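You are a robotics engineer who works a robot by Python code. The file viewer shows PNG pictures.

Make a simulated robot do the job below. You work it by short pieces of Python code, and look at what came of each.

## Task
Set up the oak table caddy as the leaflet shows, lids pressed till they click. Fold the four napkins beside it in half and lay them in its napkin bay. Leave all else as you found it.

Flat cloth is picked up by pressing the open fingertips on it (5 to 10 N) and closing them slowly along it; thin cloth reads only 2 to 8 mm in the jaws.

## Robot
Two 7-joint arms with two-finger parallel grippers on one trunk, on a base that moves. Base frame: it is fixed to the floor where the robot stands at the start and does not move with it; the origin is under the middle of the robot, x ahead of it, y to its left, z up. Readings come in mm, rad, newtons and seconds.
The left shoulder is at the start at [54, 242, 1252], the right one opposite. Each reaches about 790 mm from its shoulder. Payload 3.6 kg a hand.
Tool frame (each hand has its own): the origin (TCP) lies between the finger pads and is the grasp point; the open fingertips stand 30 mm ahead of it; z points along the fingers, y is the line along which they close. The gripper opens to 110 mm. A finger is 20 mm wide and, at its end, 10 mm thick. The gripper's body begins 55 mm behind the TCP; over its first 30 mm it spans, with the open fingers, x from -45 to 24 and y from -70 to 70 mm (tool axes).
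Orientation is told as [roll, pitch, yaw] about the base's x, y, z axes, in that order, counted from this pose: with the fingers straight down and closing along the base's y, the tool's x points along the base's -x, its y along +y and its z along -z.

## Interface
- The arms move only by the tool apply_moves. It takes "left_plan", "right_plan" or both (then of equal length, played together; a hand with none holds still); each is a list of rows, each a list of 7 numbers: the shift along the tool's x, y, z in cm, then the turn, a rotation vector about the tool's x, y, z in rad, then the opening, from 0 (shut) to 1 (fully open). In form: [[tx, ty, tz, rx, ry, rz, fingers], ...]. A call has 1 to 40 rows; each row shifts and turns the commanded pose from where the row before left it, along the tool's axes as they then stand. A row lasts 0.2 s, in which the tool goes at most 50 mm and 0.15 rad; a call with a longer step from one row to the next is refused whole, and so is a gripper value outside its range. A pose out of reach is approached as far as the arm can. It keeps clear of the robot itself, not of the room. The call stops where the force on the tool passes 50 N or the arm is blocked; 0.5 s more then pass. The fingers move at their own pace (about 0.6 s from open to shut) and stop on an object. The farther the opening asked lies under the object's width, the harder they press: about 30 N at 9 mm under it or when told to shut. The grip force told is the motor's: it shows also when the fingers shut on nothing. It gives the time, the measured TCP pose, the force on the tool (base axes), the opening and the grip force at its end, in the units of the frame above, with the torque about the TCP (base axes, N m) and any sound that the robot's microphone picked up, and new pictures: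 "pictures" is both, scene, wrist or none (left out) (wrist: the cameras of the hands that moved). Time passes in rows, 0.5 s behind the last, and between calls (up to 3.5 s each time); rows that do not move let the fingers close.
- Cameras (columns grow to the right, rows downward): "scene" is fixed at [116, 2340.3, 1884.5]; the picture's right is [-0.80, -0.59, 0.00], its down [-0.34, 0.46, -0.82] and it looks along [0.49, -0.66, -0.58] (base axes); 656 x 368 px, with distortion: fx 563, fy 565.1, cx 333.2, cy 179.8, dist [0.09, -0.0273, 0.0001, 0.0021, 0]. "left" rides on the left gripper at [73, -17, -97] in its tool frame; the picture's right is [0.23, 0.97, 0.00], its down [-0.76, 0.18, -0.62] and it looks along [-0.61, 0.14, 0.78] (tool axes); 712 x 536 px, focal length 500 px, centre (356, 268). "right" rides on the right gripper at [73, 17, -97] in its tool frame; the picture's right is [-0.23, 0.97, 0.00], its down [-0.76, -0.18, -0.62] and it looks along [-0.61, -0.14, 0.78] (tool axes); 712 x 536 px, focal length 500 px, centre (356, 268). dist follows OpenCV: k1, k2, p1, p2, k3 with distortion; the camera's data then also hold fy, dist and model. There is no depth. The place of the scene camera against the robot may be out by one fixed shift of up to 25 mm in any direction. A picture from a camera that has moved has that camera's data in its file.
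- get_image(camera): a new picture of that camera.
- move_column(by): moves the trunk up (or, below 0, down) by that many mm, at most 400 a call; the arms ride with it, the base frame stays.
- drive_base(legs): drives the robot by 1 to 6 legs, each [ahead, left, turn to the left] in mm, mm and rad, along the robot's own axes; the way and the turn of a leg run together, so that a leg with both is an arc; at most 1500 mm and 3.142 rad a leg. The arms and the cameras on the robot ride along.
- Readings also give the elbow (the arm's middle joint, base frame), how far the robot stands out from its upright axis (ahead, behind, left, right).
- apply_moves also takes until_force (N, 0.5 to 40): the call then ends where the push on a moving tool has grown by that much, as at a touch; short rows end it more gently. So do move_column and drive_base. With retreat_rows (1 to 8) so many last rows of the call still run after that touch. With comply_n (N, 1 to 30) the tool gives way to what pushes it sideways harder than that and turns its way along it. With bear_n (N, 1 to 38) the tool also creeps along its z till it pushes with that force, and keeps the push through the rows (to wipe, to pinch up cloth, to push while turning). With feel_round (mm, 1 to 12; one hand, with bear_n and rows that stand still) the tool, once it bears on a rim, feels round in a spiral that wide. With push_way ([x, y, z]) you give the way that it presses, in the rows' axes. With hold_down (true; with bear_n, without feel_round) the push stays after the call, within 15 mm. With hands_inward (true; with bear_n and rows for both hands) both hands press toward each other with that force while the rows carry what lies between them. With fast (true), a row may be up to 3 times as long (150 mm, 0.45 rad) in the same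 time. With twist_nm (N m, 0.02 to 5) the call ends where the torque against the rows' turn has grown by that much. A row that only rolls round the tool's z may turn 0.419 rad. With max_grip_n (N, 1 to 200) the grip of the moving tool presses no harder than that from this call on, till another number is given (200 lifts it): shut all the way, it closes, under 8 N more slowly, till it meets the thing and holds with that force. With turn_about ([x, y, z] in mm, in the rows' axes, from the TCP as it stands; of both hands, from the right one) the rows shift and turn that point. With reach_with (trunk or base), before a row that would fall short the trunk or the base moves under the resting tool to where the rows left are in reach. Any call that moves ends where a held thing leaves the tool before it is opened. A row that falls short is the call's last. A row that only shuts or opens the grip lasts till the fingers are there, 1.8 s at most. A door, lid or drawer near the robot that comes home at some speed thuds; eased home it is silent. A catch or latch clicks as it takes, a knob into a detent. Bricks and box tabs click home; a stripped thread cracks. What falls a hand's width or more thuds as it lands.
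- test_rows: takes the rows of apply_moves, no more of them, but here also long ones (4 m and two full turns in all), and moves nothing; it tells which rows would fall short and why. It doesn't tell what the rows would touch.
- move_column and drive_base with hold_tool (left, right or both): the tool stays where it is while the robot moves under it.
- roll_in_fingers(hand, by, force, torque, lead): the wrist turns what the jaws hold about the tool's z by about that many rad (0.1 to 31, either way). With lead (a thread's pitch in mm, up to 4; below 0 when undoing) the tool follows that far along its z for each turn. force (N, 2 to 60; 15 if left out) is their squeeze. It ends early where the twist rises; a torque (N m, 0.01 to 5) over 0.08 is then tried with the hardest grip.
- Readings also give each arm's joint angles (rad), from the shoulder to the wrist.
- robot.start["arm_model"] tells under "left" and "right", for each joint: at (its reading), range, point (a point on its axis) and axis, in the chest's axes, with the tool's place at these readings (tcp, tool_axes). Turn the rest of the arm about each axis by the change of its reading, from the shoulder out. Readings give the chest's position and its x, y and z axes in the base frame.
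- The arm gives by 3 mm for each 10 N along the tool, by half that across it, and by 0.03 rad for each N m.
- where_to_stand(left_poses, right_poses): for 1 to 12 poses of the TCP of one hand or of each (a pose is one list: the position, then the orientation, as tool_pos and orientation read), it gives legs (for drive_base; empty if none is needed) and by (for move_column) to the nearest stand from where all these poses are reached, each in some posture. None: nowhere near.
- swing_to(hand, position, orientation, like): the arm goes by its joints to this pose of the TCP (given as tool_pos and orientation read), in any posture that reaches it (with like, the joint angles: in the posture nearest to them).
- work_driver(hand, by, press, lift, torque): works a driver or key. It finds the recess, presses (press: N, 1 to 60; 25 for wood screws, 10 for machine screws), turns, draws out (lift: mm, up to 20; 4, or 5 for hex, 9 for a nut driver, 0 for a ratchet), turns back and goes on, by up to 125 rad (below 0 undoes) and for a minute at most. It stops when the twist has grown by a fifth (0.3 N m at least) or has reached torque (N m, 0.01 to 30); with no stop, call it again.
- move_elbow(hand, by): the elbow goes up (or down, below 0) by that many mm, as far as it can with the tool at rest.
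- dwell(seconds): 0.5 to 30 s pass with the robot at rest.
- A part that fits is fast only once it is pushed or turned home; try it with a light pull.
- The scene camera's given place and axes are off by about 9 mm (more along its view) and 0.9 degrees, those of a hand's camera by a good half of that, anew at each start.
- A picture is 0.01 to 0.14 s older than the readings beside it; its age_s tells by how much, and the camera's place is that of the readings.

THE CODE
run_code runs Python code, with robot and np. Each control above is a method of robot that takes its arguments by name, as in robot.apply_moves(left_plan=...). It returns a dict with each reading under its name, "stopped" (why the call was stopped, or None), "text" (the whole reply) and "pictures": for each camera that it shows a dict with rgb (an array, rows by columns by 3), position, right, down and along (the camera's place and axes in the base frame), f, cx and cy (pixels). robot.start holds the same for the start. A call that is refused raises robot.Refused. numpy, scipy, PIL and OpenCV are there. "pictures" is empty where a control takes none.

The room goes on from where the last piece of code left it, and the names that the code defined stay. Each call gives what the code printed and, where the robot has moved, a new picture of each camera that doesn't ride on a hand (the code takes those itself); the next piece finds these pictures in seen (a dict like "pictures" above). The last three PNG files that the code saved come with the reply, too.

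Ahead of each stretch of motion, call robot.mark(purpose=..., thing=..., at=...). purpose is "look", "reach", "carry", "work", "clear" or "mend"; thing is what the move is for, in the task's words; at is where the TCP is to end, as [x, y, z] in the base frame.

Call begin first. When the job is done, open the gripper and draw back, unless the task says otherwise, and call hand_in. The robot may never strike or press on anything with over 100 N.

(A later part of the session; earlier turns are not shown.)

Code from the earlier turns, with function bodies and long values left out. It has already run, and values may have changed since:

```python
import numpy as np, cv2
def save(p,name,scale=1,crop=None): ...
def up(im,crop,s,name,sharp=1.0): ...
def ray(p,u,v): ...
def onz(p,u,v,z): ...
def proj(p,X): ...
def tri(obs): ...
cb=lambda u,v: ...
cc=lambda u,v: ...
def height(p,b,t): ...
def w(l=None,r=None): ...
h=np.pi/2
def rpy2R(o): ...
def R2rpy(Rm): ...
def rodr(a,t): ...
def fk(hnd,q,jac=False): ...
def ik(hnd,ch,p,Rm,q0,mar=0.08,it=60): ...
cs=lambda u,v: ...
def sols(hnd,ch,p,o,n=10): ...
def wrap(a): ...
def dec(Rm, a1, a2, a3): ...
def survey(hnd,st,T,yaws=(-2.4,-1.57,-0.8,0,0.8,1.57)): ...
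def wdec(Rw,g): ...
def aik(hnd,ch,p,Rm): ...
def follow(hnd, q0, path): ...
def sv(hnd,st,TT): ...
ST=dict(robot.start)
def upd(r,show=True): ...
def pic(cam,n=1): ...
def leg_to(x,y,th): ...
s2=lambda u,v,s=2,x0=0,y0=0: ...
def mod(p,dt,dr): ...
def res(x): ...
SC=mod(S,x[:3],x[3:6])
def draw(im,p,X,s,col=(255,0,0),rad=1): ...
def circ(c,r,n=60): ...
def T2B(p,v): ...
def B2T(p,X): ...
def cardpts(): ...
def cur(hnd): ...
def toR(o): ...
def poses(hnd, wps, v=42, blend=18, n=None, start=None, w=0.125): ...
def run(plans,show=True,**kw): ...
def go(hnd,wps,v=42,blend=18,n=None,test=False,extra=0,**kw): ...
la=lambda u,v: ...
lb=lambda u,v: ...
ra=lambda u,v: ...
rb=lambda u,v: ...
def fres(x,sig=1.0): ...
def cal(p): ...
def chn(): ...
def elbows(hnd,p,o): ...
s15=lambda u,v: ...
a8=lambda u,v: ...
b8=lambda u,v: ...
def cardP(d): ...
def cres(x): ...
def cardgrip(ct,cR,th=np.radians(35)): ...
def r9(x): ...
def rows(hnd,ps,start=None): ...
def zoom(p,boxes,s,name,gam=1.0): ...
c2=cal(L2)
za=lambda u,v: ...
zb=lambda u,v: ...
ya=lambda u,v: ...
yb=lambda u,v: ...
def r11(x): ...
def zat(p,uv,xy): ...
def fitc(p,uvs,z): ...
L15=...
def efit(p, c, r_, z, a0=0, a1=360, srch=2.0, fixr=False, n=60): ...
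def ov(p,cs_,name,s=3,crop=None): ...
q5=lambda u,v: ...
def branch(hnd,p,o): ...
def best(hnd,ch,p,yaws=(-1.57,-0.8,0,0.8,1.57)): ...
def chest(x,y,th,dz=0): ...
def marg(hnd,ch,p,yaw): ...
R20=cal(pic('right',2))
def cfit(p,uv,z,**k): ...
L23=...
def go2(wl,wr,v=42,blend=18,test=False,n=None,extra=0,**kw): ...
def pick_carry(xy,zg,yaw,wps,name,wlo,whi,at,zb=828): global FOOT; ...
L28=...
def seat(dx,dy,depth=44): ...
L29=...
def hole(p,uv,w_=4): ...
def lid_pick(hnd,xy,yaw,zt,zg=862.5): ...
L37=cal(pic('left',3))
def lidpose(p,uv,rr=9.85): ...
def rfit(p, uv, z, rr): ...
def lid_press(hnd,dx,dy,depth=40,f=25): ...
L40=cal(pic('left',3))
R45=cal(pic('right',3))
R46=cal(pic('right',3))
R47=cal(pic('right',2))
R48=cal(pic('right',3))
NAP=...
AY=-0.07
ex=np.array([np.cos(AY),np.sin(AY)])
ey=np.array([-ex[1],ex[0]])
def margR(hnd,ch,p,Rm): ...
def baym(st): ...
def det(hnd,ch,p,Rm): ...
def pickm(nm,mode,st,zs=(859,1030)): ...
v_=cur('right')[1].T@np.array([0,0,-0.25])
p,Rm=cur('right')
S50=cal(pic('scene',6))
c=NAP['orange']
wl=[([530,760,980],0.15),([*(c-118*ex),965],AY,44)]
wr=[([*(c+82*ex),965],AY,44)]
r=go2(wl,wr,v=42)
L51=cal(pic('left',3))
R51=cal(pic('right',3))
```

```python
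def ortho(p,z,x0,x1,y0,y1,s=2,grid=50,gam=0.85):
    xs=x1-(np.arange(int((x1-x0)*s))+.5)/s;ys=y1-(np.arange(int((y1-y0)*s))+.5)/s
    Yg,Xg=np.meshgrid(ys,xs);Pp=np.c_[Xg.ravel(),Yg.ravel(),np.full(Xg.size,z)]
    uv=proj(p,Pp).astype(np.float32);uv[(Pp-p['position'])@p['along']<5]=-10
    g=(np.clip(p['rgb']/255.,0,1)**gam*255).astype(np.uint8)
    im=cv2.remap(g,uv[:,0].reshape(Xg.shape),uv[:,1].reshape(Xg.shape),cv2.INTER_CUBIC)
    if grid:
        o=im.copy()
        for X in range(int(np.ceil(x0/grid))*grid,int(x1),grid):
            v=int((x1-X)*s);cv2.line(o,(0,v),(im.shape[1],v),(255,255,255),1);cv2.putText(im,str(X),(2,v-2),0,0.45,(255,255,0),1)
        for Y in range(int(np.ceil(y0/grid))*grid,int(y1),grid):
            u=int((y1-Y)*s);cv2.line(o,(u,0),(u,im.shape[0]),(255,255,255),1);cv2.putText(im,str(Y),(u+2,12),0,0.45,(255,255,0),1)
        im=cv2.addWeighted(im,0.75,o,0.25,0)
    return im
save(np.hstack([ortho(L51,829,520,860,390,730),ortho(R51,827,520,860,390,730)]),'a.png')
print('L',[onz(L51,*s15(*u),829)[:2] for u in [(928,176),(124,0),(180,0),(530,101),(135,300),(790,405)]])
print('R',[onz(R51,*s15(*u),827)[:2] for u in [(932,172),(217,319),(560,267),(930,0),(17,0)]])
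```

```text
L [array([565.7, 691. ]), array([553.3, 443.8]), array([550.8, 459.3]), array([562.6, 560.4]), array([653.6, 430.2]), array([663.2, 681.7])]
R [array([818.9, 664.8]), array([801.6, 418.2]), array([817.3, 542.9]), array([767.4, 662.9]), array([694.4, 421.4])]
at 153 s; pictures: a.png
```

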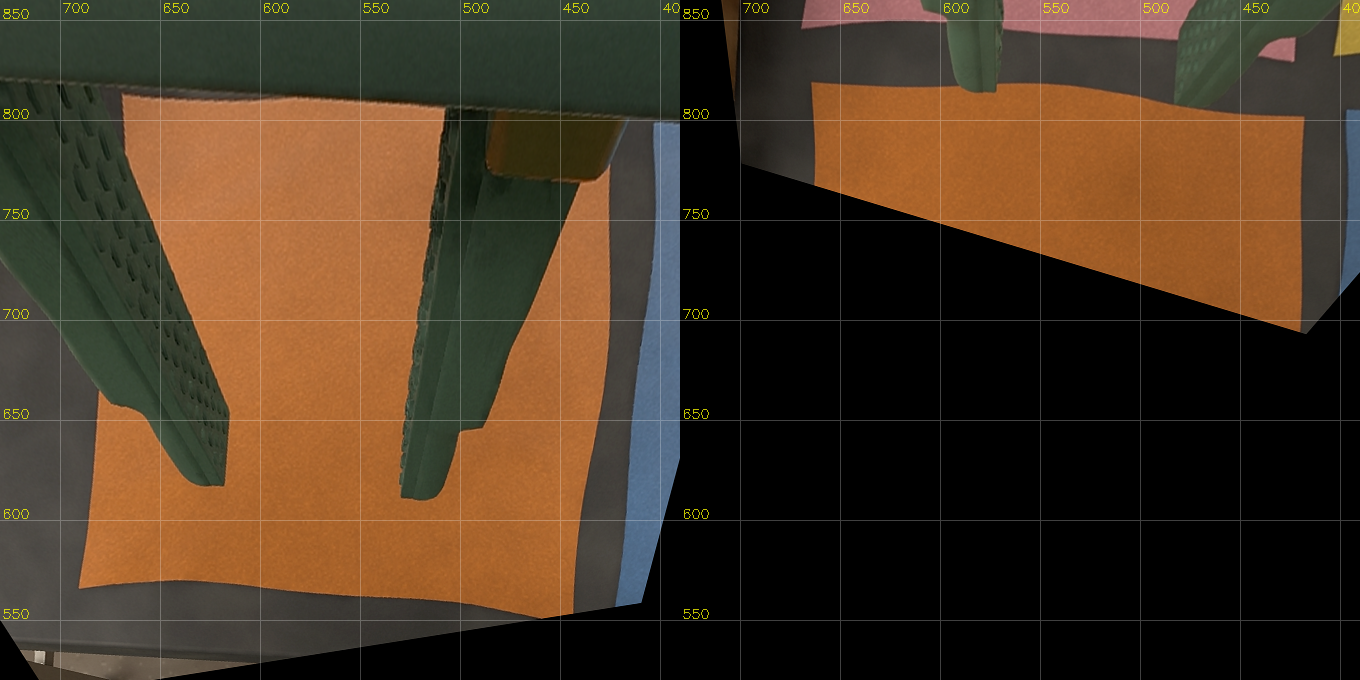

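```python
PL=np.array([588,564.5]);PR=np.array([792,541.3]);ay=-0.08
r=go2([([*PL,900],ay),([*PL,863],ay)],[([*PR,897],ay),([*PR,860],ay)],v=30,blend=10)
robot.mark(purpose='work',thing='orange napkin',at=[792,541,857])
o=44/110
r=run({'left':[[0]*6+[o]]*5,'right':[[0]*6+[o]]*5},bear_n=6)
L52=cal(pic('left',2));R52=cal(pic('right',2));save(np.hstack([L52['rgb'],R52['rgb']]),'l.png',1.2)
```

```text
t=155.2 rows=6 stopped=None
   left [588.3, 564.2, 862.8] [0.0, -0.002, -0.086] F [-0.2, 0.0, -0.2] T [0.0, -0.02, 0.0] w 44.2 g 0.1 q [0.8, 0.0, -1.4, 1.6, 1.5, -2.2, 1.7] el [416.0, 796.0, 1026.0]
   right [792.7, 541.6, 860.7] [-0.002, 0.0, -0.084] F [-0.2, -0.1, 0.0] T [0.01, -0.03, 0.01] w 43.9 g 0.1 q [1.5, 0.5, -2.0, 1.4, -2.0, 1.3, -2.0] el [732.0, 297.0, 1193.0]
   > left joints allow a turn about the tool's z of: [4.538, -1.396]
   > right joints allow a turn about the tool's z of: [5.411, -1.047]
t=156.7 rows=5 stopped=None
   left [588.2, 564.0, 852.5] [0.0, -0.002, -0.086] F [0.1, -0.2, -0.3] T [0.03, 0.01, 0.0] w 44.2 g 0.0 q [0.8, 0.0, -1.4, 1.6, 1.4, -2.1, 1.6] el [413.0, 794.0, 1023.0]
   right [792.0, 541.5, 849.0] [-0.002, 0.0, -0.084] F [-0.3, 0.0, -0.2] T [0.01, -0.04, 0.0] w 43.9 g 0.1 q [1.5, 0.5, -2.0, 1.4, -2.0, 1.2, -2.0] el [730.0, 300.0, 1186.0]
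   > left joints allow a turn about the tool's z of: [4.538, -1.396]
   > right joints allow a turn about the tool's z of: [5.411, -1.047]
at 157 s; pictures: scene, l.png
```

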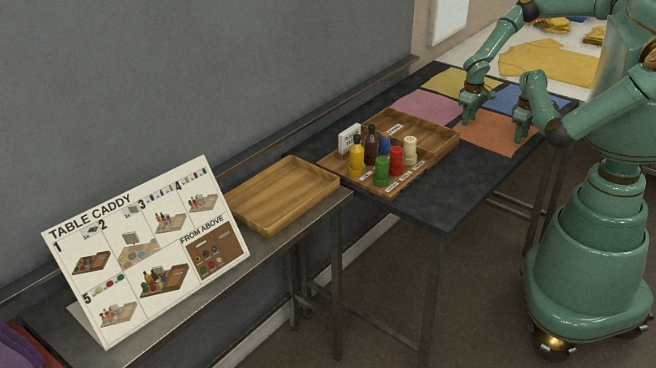

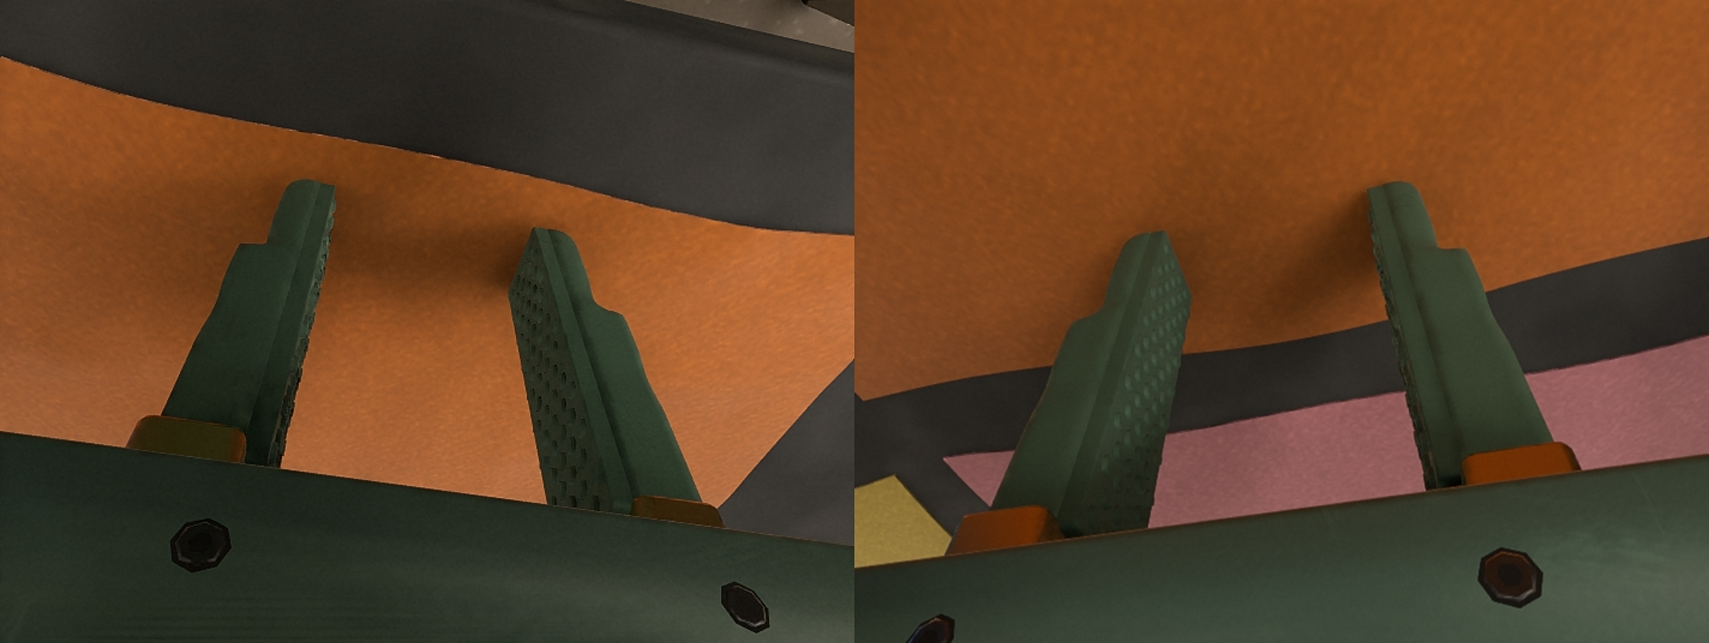

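```python
r=run({'left':[[0]*6+[o]]*6,'right':[[0]*6+[o]]*6},bear_n=6)
L53=cal(pic('left',2));R53=cal(pic('right',2));save(np.hstack([L53['rgb'],R53['rgb']]),'l.png',1.2)
print(tri([(R53,0,0),(R53,1,1)]) if 0 else '',tri([(R52,*s2(943-854.4,457,1.2)),(R51,*s15(268,374))]))
```

```text
t=158.1 rows=6 stopped=None
   left [588.4, 564.2, 851.3] [-0.002, -0.002, -0.086] F [-0.7, 1.3, 6.0] T [-0.01, 0.09, 0.0] w 44.2 g 0.0 q [0.8, 0.0, -1.4, 1.6, 1.4, -2.1, 1.6] el [413.0, 794.0, 1023.0]
   right [792.4, 541.9, 848.5] [-0.005, -0.002, -0.084] F [-0.8, -1.3, 5.2] T [-0.19, -0.04, -0.02] w 44.2 g 0.6 q [1.5, 0.5, -2.0, 1.4, -2.0, 1.2, -2.0] el [730.0, 301.0, 1185.0]
   > left joints allow a turn about the tool's z of: [4.538, -1.396]
   > right joints allow a turn about the tool's z of: [5.411, -1.047]
 (array([829.4, 423.2, 826.6]), [0.0, 0.0])
at 158 s; pictures: scene, l.png
```

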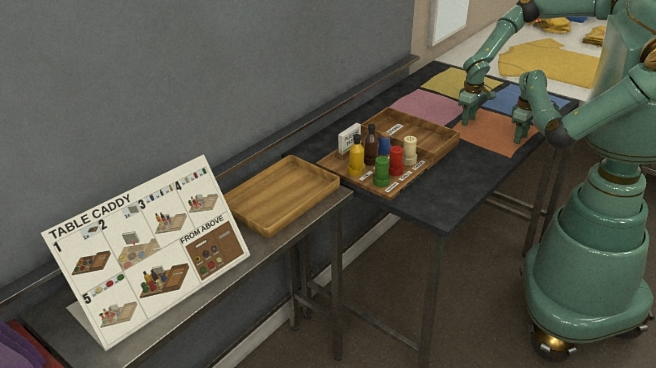

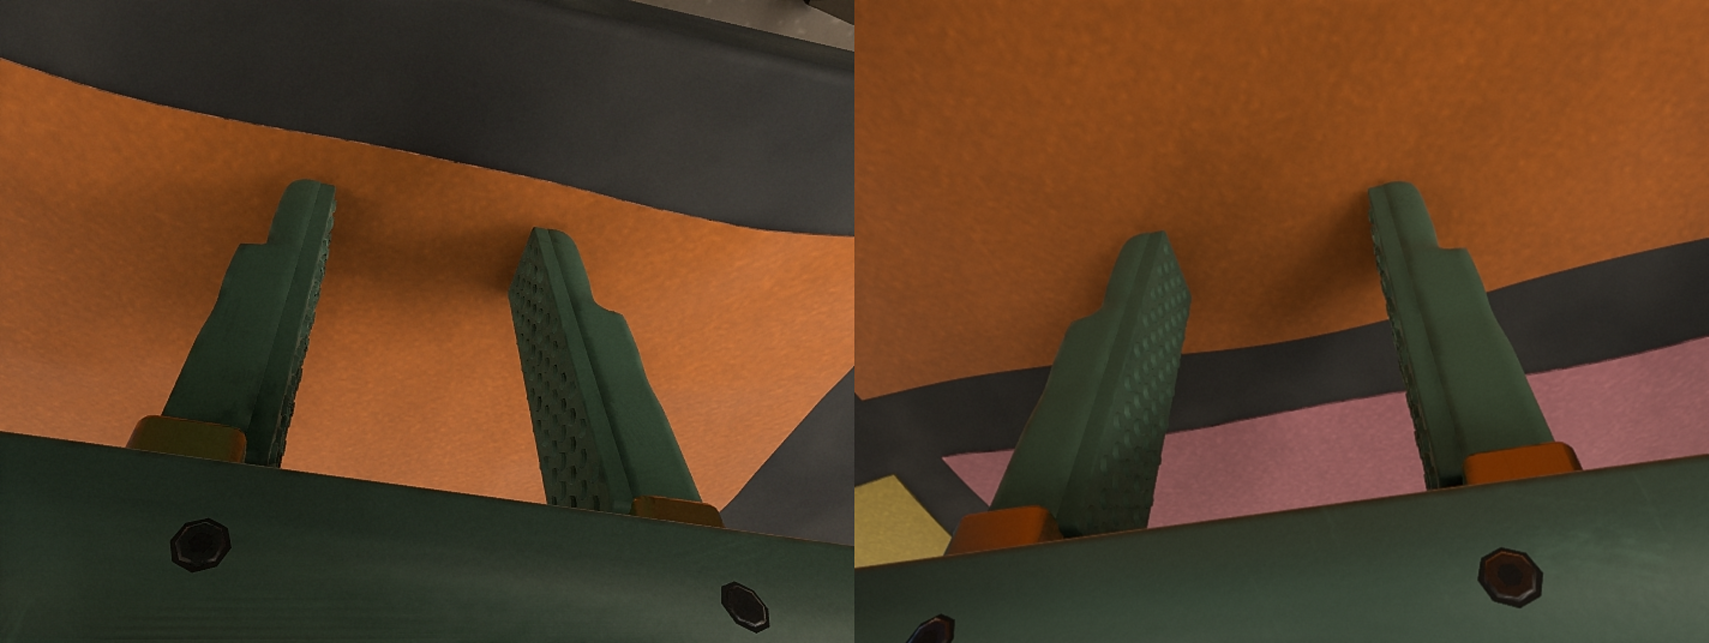

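```python
r=run({'left':[[0]*6+[o]]*4,'right':[[0,0,0,0.008,0,0,o]]+[[0]*6+[o]]*3},bear_n=8)
T_=ST['right_torque'];F_=ST['right_contact_force'];ry=(T_[0]-0.022*F_[1])/F_[2];print('ry',ry)
if abs(ry)<0.02:
    cl=[[0]*6+[w_/110] for w_ in (44,39,34,29,24,19,14,8,0,0)]
    r=run({'left':cl,'right':cl},bear_n=8)
L54=cal(pic('left',2));R54=cal(pic('right',2));save(np.hstack([L54['rgb'],R54['rgb']]),'l.png',1.2)
```

```text
t=159.1 rows=4 stopped=None
   left [588.2, 564.3, 851.3] [-0.002, -0.004, -0.086] F [0.6, 0.2, 7.6] T [-0.01, 0.07, 0.01] w 44.2 g 0.0 q [0.8, 0.0, -1.4, 1.6, 1.4, -2.1, 1.6] el [413.0, 794.0, 1022.0]
   right [792.3, 541.9, 848.5] [-0.007, -0.004, -0.086] F [0.2, -1.3, 9.5] T [-0.17, -0.07, 0.01] w 44.2 g 0.7 q [1.5, 0.5, -2.0, 1.4, -2.0, 1.2, -2.0] el [730.0, 302.0, 1185.0]
   > left joints allow a turn about the tool's z of: [4.538, -1.396]
   > right joints allow a turn about the tool's z of: [5.411, -1.047]
ry -0.014884210526315791
t=172.1 rows=10 stopped=None
   left [588.1, 563.7, 851.2] [-0.002, -0.001, -0.082] F [1.1, 0.2, 7.5] T [0.0, 0.05, 0.0] w 7.9 g 27.4 q [0.8, 0.0, -1.4, 1.6, 1.4, -2.1, 1.6] el [413.0, 794.0, 1023.0]
   right [792.1, 542.3, 848.6] [-0.007, -0.007, -0.082] F [-1.4, -2.5, 7.5] T [-0.07, -0.05, 0.0] w 8.9 g 5.3 q [1.5, 0.5, -2.0, 1.4, -2.0, 1.2, -2.0] el [730.0, 302.0, 1186.0]
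   > left joints allow a turn about the tool's z of: [4.538, -1.396]
   > right joints allow a turn about the tool's z of: [5.411, -1.047]
at 172 s; pictures: scene, l.png
```

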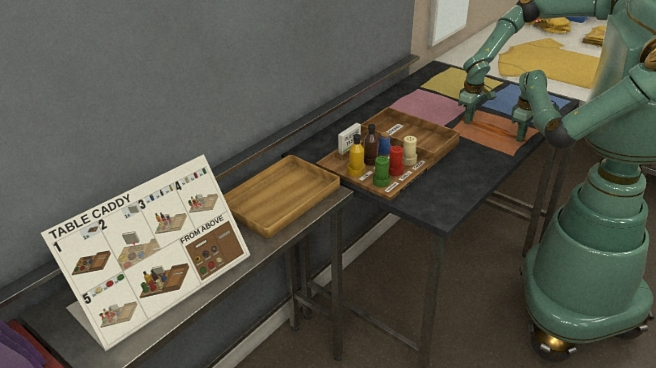

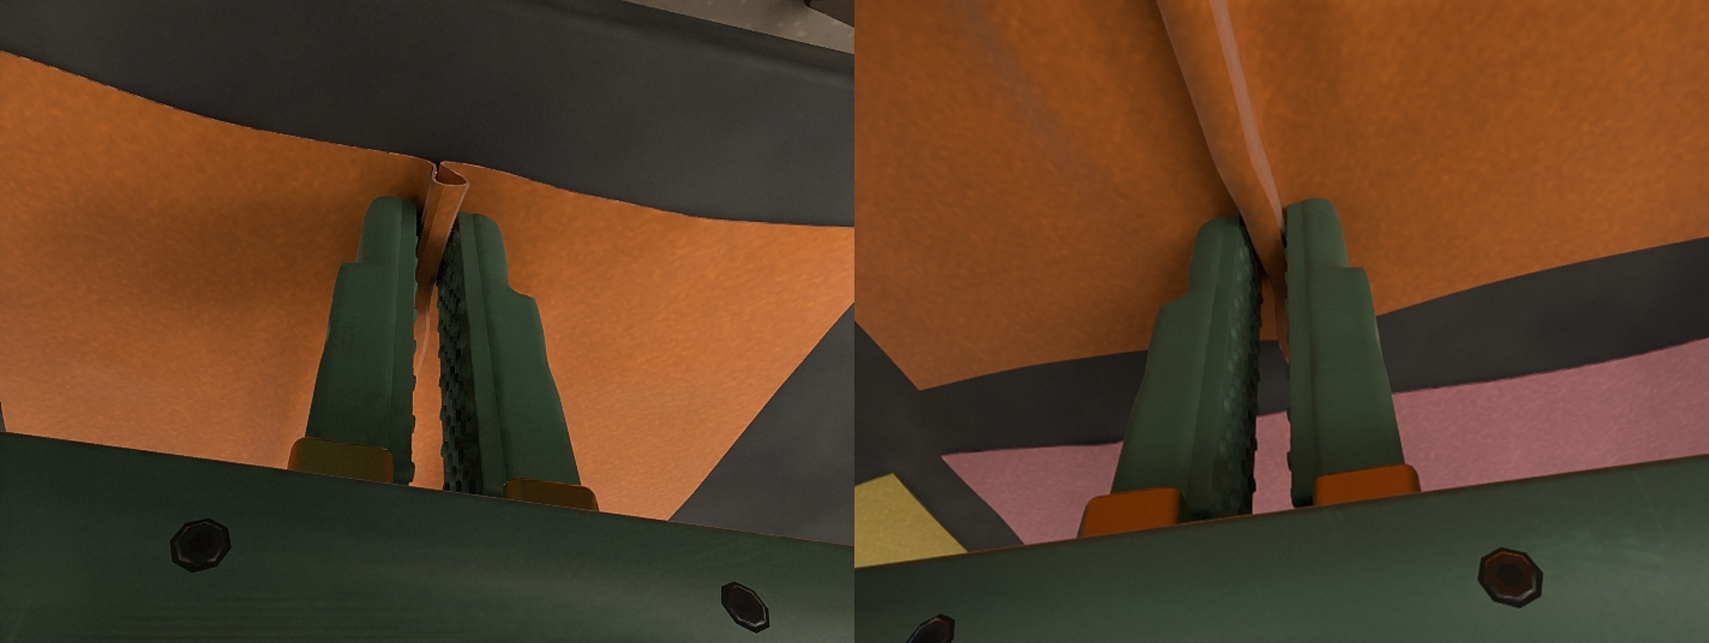

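```python
r=run({'left':[[0]*7]*2,'right':[[0]*7]*2})
L55=cal(pic('left',2));R55=cal(pic('right',2));save(np.hstack([L55['rgb'],R55['rgb']]),'l.png',1.2)
S55=cal(pic('scene',6));up(S55['rgb'],(440,70,580,170),8,'a.png',0.5)
```

```text
t=172.6 rows=2 stopped=None
   left [588.1, 563.7, 851.2] [-0.003, -0.001, -0.082] F [0.7, 0.2, 7.6] T [-0.01, 0.05, 0.01] w 7.9 g 26.8 q [0.8, 0.0, -1.4, 1.6, 1.4, -2.1, 1.6] el [413.0, 794.0, 1023.0]
   right [792.1, 542.3, 848.6] [-0.007, -0.007, -0.082] F [-1.4, -2.4, 7.2] T [-0.06, -0.04, 0.0] w 8.9 g 5.5 q [1.5, 0.5, -2.0, 1.4, -2.0, 1.2, -2.0] el [730.0, 302.0, 1186.0]
   > left joints allow a turn about the tool's z of: [4.538, -1.396]
   > right joints allow a turn about the tool's z of: [5.411, -1.047]
at 173 s; pictures: scene, l.png, a.png
```

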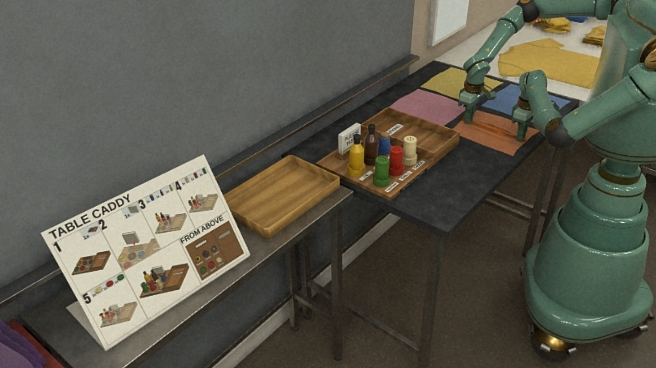

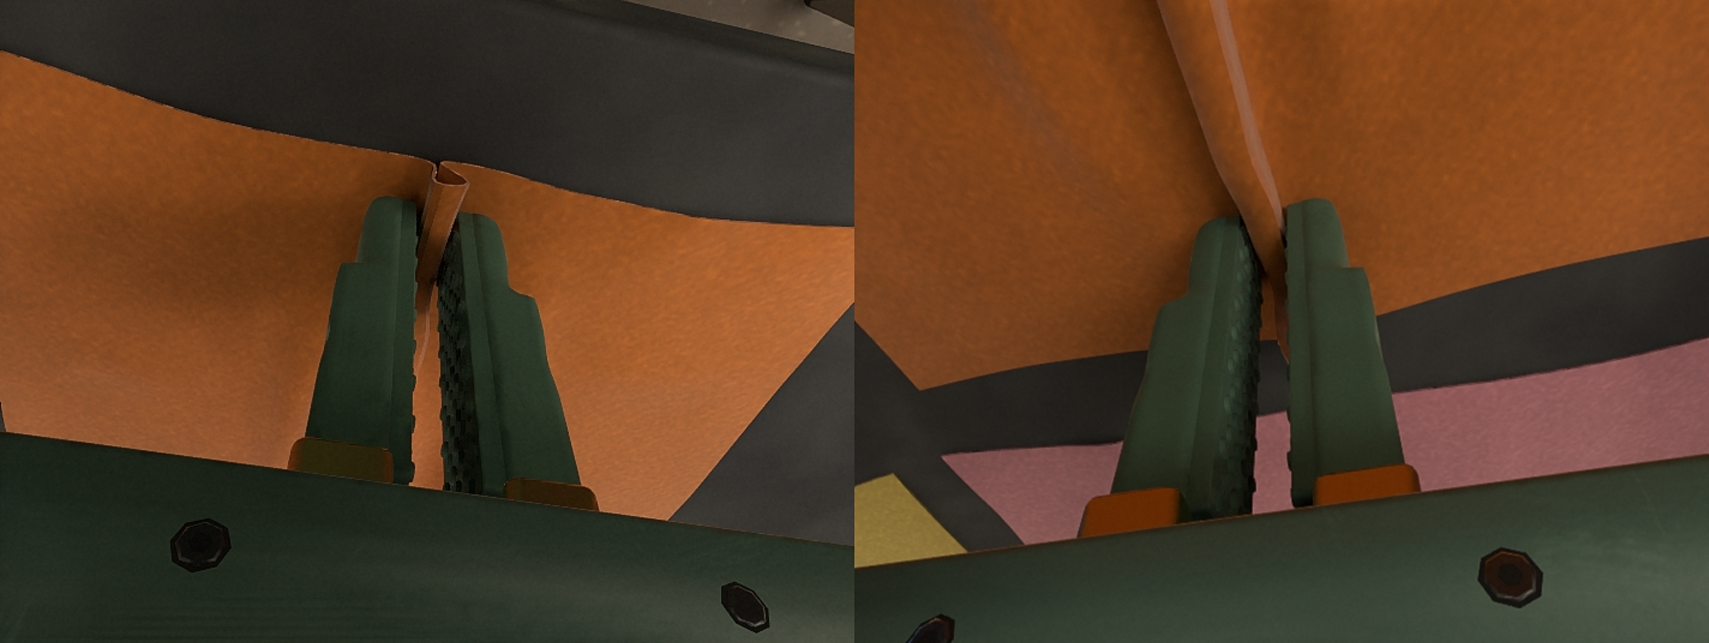

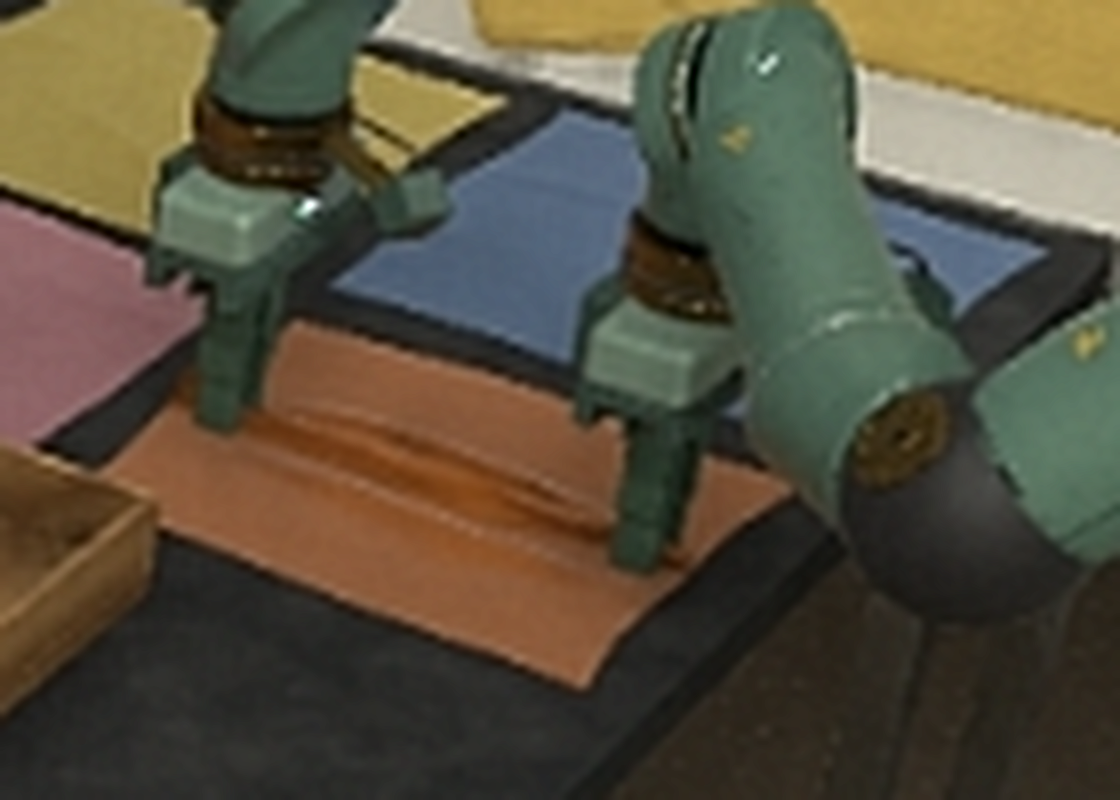

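```python
robot.mark(purpose='work',thing='orange napkin',at=[792,542,1035])
pl_,_=cur('left');pr_,_=cur('right')
r=go2([(pl_+[0,0,186],ay)],[(pr_+[0,0,186],ay)],v=22)
L56=cal(pic('left',2));R56=cal(pic('right',2));save(np.hstack([L56['rgb'],R56['rgb']]),'l.png',1.2)
S56=cal(pic('scene',6));up(S56['rgb'],(440,40,590,160),8,'a.png',0.5)
```

```text
t=175.6 rows=11 stopped=None
   left [587.9, 563.4, 1033.8] [0.0, 0.002, -0.08] F [0.2, -0.2, -0.3] T [0.01, -0.01, 0.0] w 7.9 g 26.4 q [1.3, -0.0, -1.4, 1.8, 2.2, -2.4, 2.1] el [491.0, 826.0, 1151.0]
   right [793.9, 542.0, 1030.3] [-0.002, 0.007, -0.084] F [-0.1, -0.1, -0.8] T [0.01, 0.02, 0.0] w 8.6 g 4.8 q [1.8, 0.6, -1.9, 1.7, -1.9, 1.6, -2.1] el [734.0, 268.0, 1293.0]
   > left joints allow a turn about the tool's z of: [5.411, -2.094]
   > right joints allow a turn about the tool's z of: [5.585, -0.873]
at 176 s; pictures: scene, l.png, a.png
```

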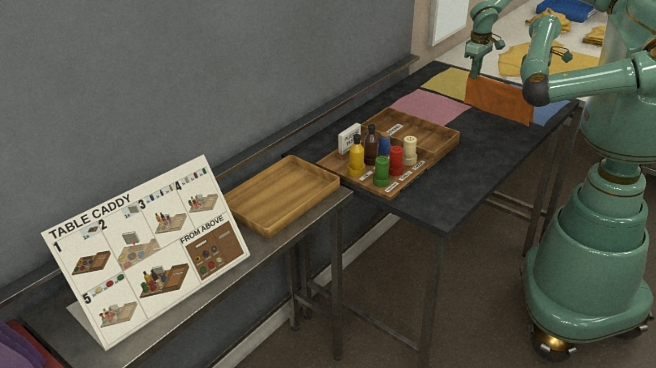

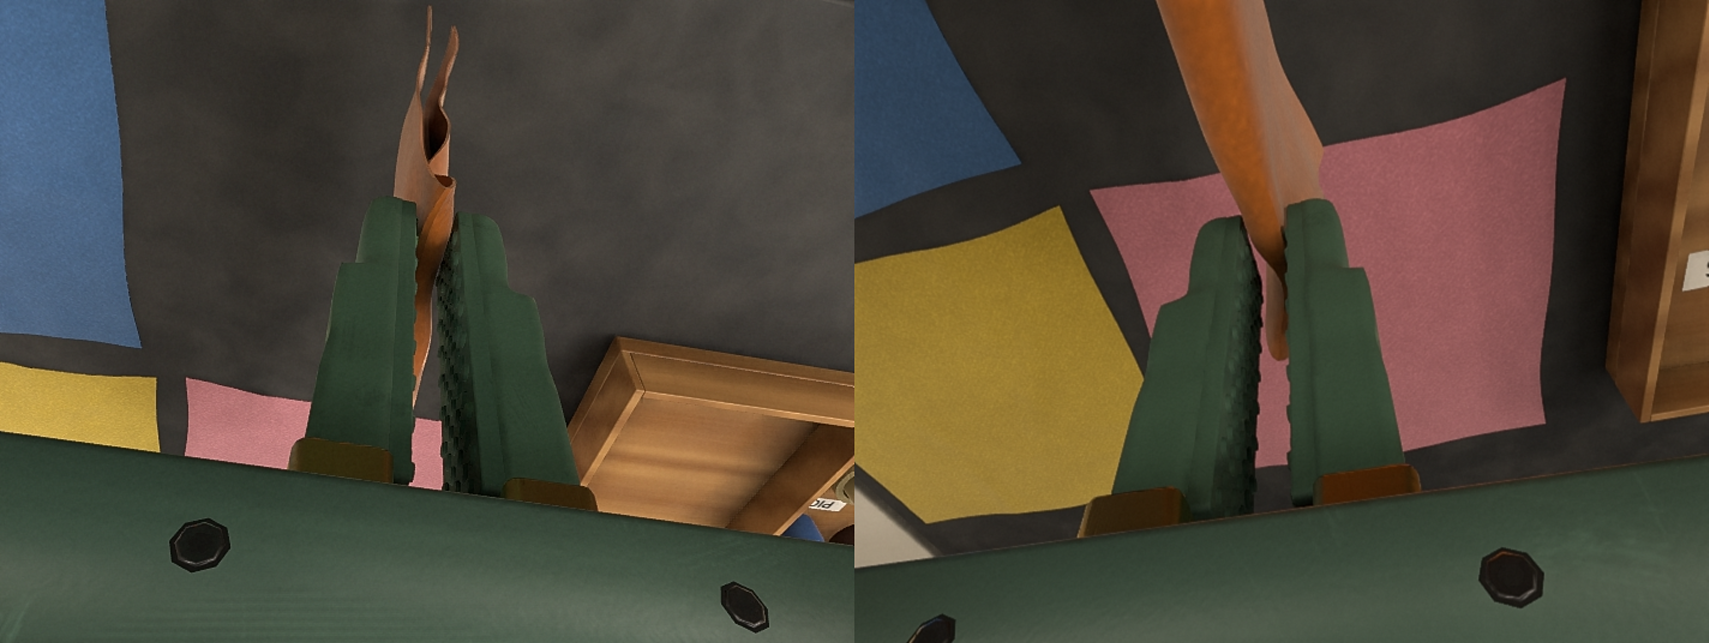

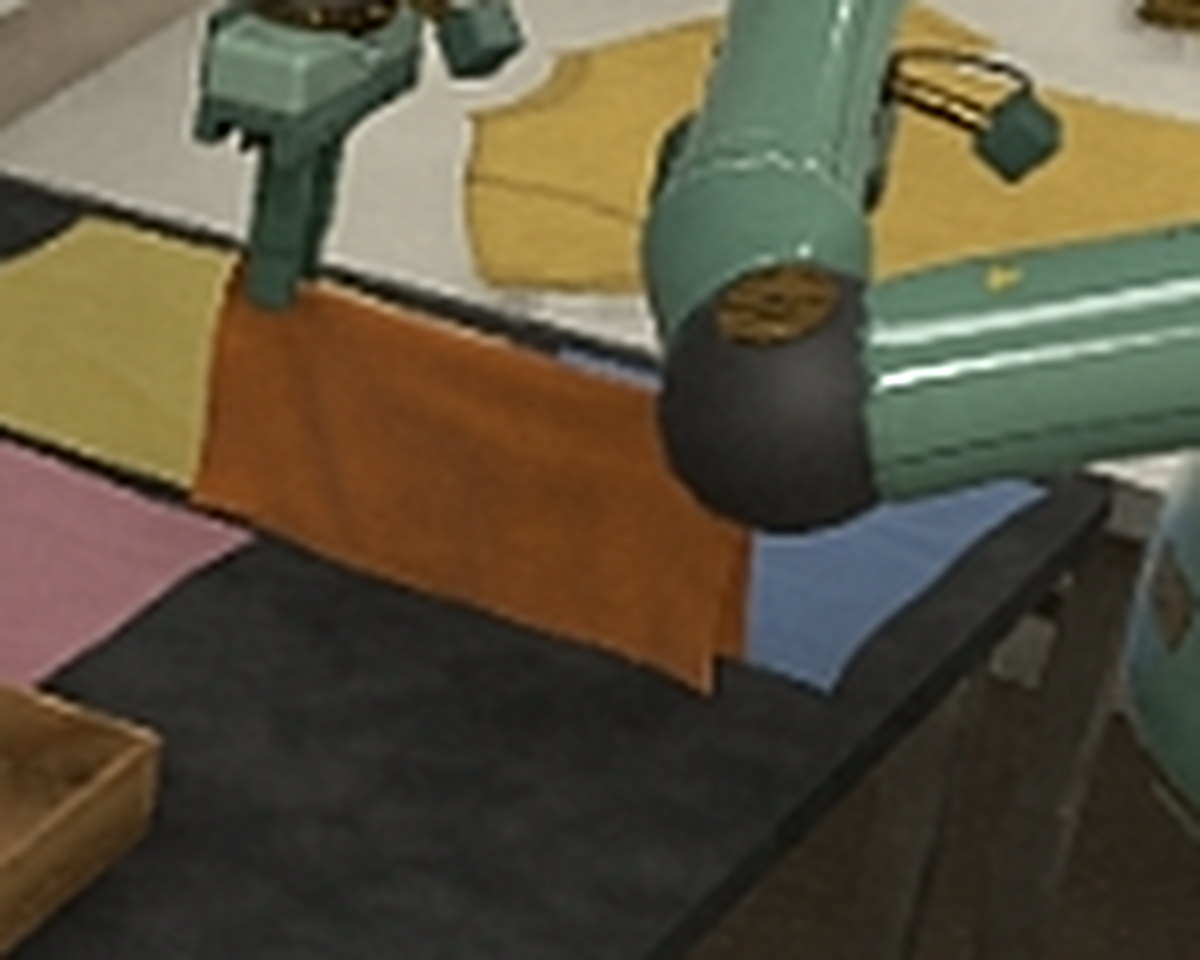

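```python
def onplane(p,uv,a,b):
    n=np.cross(b-a,[0,0,1.]);o,d=ray(p,*uv);return o+d*((a-o)@n)/(d@n)
a,b=cur('left')[0],cur('right')[0];q8=lambda u,v:s2(u,v,8,440,40)
for nm,u in dict(tipR=(275,305),topfar=(237,262),botfar=(193,497),botmid=(450,600),botnear1=(710,695),botnear2=(745,662)).items(): print(nm,onplane(S56,q8(*u),a,b))
robot.mark(purpose='carry',thing='orange napkin',at=[1003,735,878])
r=upd(robot.drive_base(legs=[leg_to(423,650,0.452)]))
L57=cal(pic('left',3));R57=cal(pic('right',3));save(L57,'l.png',1.5);save(R57,'r.png',1.5)
```

```text
tipR [ 790.3  542.4 1008.6]
topfar [ 811.5  540.2 1022.6]
botfar [815.5 539.8 906. ]
botmid [685.7 553.2 899.7]
botnear1 [564.5 565.8 897.6]
botnear2 [553.3 567.  917.8]
t=179.4 stopped=None
   left_tool_pos: [741.0, 728.2, 1033.6]
   left_orientation: [0.003, -0.003, -0.08]
   left_contact_force: [0.4, 0.0, -0.1]
   left_torque: [0.0, 0.0, 0.0]
   left_width: 7.9
   left_grasp_force: 27.2
   left_joint angles: [1.309, -0.014, -1.37, 1.845, 2.149, -2.358, 2.124]
   right_tool_pos: [947.4, 706.2, 1030.5]
   right_orientation: [-0.002, 0.007, -0.084]
   right_contact_force: [-0.6, 0.5, -0.2]
   right_torque: [-0.06, -0.02, 0.01]
   right_width: 8.6
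   right_grasp_force: 5.0
   right_joint angles: [1.843, 0.618, -1.93, 1.665, -1.895, 1.559, -2.059]
   robot x, y, heading: [422.7, 651.5, 0.453]
   chest position: [454.8, 666.1, 1255.9]
at 180 s; pictures: scene, l.png, r.png
```

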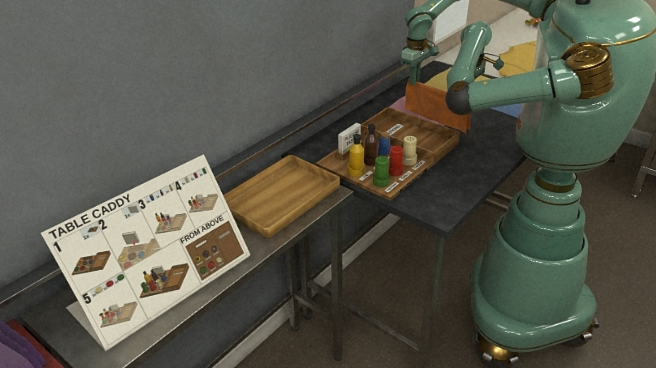

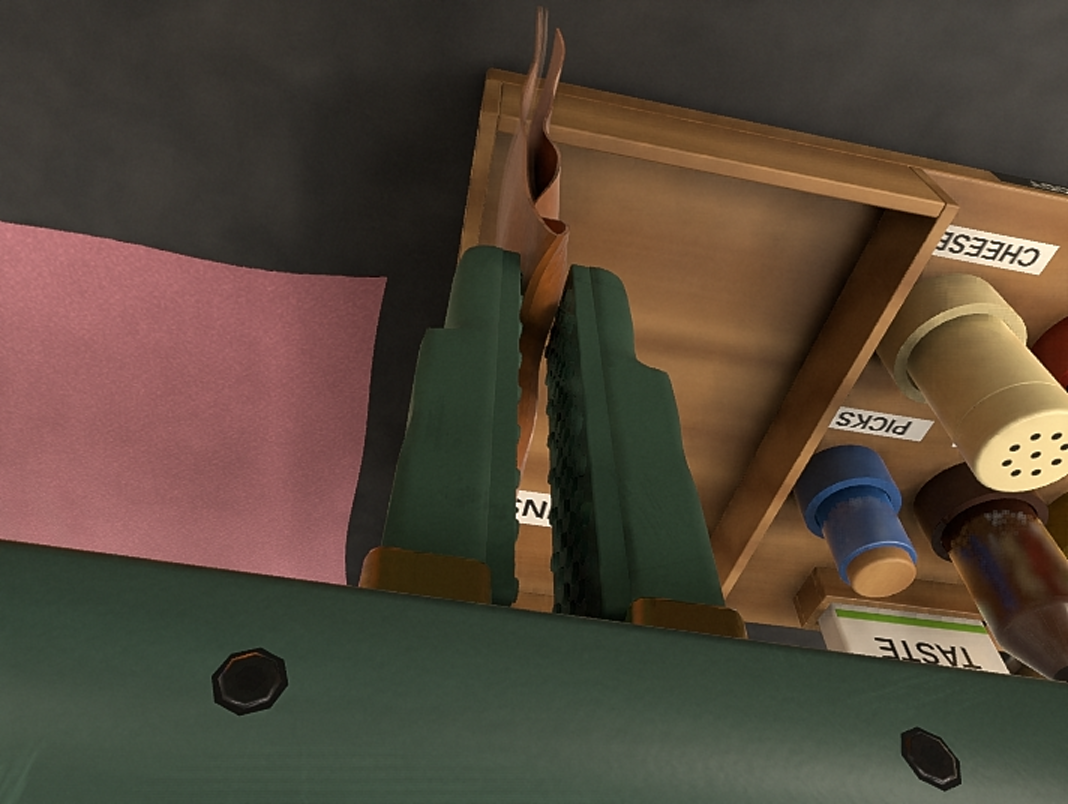

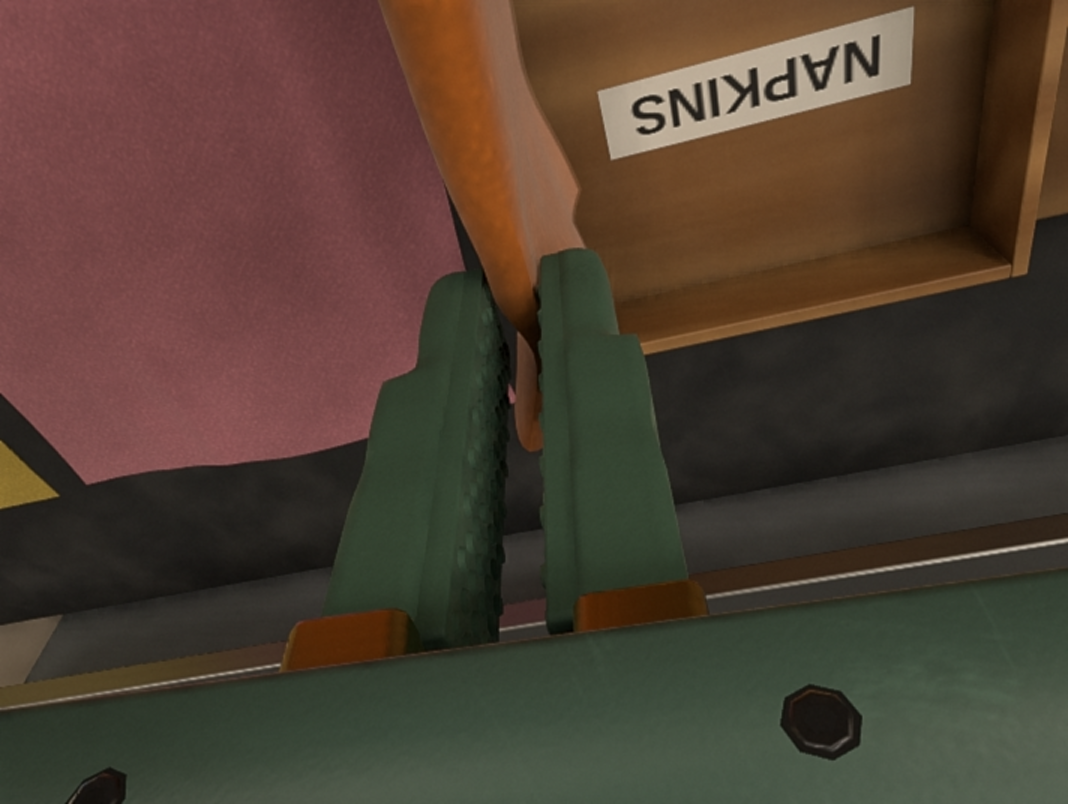

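```python
NLl=onz(L57,*s15(940,217),883);NRl=onz(L57,*s15(497,131),883);Wl=onz(L57,*s15(712,570),883)
FLr=onz(R57,*s15(1012,263),880);Fr=onz(R57,*s15(643,343),880);Wr=onz(R57,*s15(1052,0),880)
print(NLl,NRl,Wl,np.linalg.norm(NLl-NRl),'|',FLr,Fr,Wr)
print('cheese lid',tri([(L57,*s15(1034,456)),(SC,*s2(772,342,7,300,90))]))
print('floor r',zat(R57,s15(968,228),FLr),'floor l',zat(L57,s15(880,208),NLl))
BY=-0.055;bu=np.array([np.cos(BY),np.sin(BY),0]);bv=np.array([np.sin(BY),-np.cos(BY),0])
def baypose(hnd,v,H,ro):
    Rm=rodr([0,0,1],BY)@rpy2R([ro,0,0])
    tip=BO[hnd]+bv*v+[0,0,H];return tip-22*Rm[:,2],Rm
sep=np.linalg.norm((cur('right')[0]-cur('left')[0])[:2]);print('sep',sep)
Lb=(FLr-NLl)@bu;print('len',Lb,(FLr-NLl)@bv)
m_=(Lb-sep)/2
BO={'left':np.r_[(NLl+bu*m_)[:2],845],'right':np.r_[(FLr-bu*m_)[:2],842]};print(BO)
def laywps(hnd,pts_): return [baypose(hnd,*q) for q in pts_]
PRE=[(70,150,0),(10,114,0)];LAYP=[(15,103,0.0),(35,85,0.04),(65,56,0.12),(97,28,0.2),(124,10,0.25)]
go2(laywps('left',PRE+LAYP),laywps('right',PRE+LAYP),v=20,blend=5,test=True)
```

```text
[760.1 878.4 883. ] [751.7 718.6 883. ] [962.7 854.9 883. ] 160.01767546002804 | [1053.  856.  880.] [1046.6  720.8  880. ] [964.9 861.  880. ]
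cheese lid (array([823.4, 922.7, 935.4]), [1.0, 1.0])
floor r [1054.   854.6  848.1] floor l [770.5 871.3 855. ]
sep 207.5691691942712
len 293.7546752160466 6.244677229935181
{'left': array([803.1, 876. , 845. ]), 'right': array([1010. ,  858.4,  842. ])}
every row is in reach
at 181 s; pictures: scene
```

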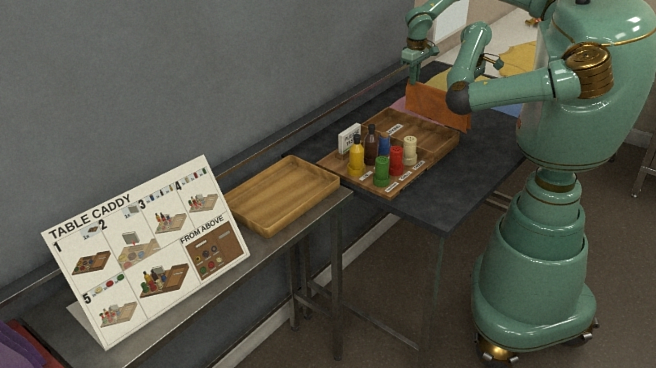

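```python
print('NL',tri([(L57,*s15(940,217)),(L29,*s2(852,690)),(L40,*s2(1330,771))]))
print('NR',tri([(L57,*s15(497,131)),(L56,*s2(641,391,1.2))]))
print('FL',tri([(R57,*s15(1012,263)),(R45,*s15(287,455)),(R48,*s2(190,742))]))
print('FL outer',tri([(R57,*s15(1027,273)),(R45,*s15(293,466)),(R48,*s2(210,753))]),tri([(L15,*s2(93,600)),(c2,*s2(813,602)),(L23,*s2(862,803))]))
print('FR outer',tri([(R47,*s15(277,226)),(R46,*s2(500,8)),(R20,601,349)]))
print('label',tri([(R57,*s15(913,8)),(R45,*s15(317,238))]),tri([(R57,*s15(598,90)),(R45,*s15(30,98))]),tri([(L37,*s2(120,638)),(L28,*s2(94,713)),(c2,*s2(376,516))]))
zoom(L57,[(300,30,380,110),(580,90,660,170)],10,'a.png',0.8)
```

```text
NL (array([760.5, 878.7, 882.4]), [0.2, 0.3, 0.3])
NR (array([754.7, 719.5, 871.5]), [1.2, 1.2])
FL (array([1056.6,  858.6,  876. ]), [0.7, 0.0, 0.7])
FL outer (array([1062. ,  863.5,  876.6]), [0.4, 0.8, 1.1]) (array([1056.1,  869.6,  890.2]), [0.2, 1.2, 1.3])
FR outer (array([1049.8,  689.4,  877.3]), [0.3, 0.1, 0.3])
label (array([966.4, 836.2, 842.3]), [0.4, 0.4]) (array([958.6, 727.8, 846.6]), [0.1, 0.1]) (array([959.9, 732. , 849.7]), [0.2, 0.6, 0.7])
at 181 s; pictures: a.png
```

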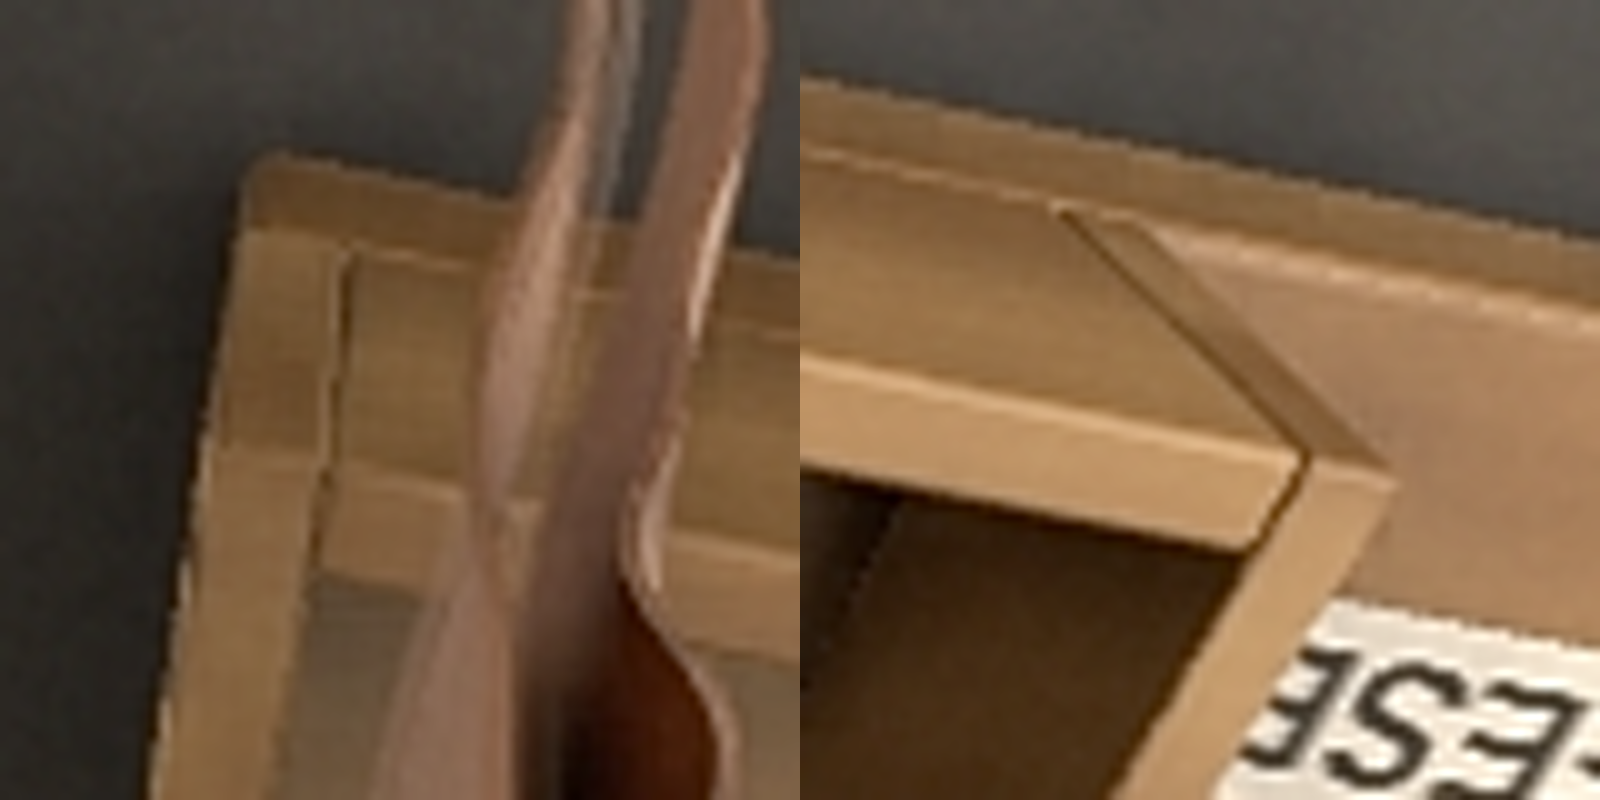

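```python
FLr=onz(R57,*s15(1012,263),877);Lb=(FLr-NLl)@bu;m_=(Lb-sep)/2;print(FLr,Lb)
BO={'left':np.r_[(NLl+bu*m_)[:2],846],'right':np.r_[(FLr-bu*m_)[:2],843]};print(BO,np.linalg.norm((BO['left']-BO['right'])[:2]))
PRE=[(60,150,0),(11,114,0)]
r=go2(laywps('left',PRE),laywps('right',PRE),v=24,blend=12,extra=1)
L58=cal(pic('left',2));R58=cal(pic('right',2));save(np.hstack([L58['rgb'],R58['rgb']]),'l.png',1.2)
S58=cal(pic('scene',6));up(S58['rgb'],(350,70,490,180),8,'a.png',0.5)
```

```text
[1055.2  857.5  877. ] 295.81790034095445
{'left': array([804.1, 876. , 846. ]), 'right': array([1011.1,  860. ,  843. ])} 207.6200820852725
t=184.1 rows=11 stopped=None
   left [804.3, 865.0, 982.9] [0.005, 0.0, -0.057] F [0.1, -0.2, -0.3] T [0.03, -0.01, 0.0] w 7.9 g 27.2 q [1.1, 0.2, -1.1, 1.7, 1.9, -2.4, 1.7] el [591.0, 1045.0, 1099.0]
   right [1011.5, 849.8, 979.4] [0.003, -0.002, -0.054] F [-0.3, 0.1, -0.5] T [-0.01, -0.02, 0.0] w 8.6 g 4.3 q [1.6, 0.0, -1.9, 0.6, -1.8, 1.6, -2.5] el [846.0, 618.0, 1230.0]
   > left joints allow a turn about the tool's z of: [4.887, -1.571]
   > right joints allow a turn about the tool's z of: [5.585, -0.349]
at 184 s; pictures: scene, l.png, a.png
```

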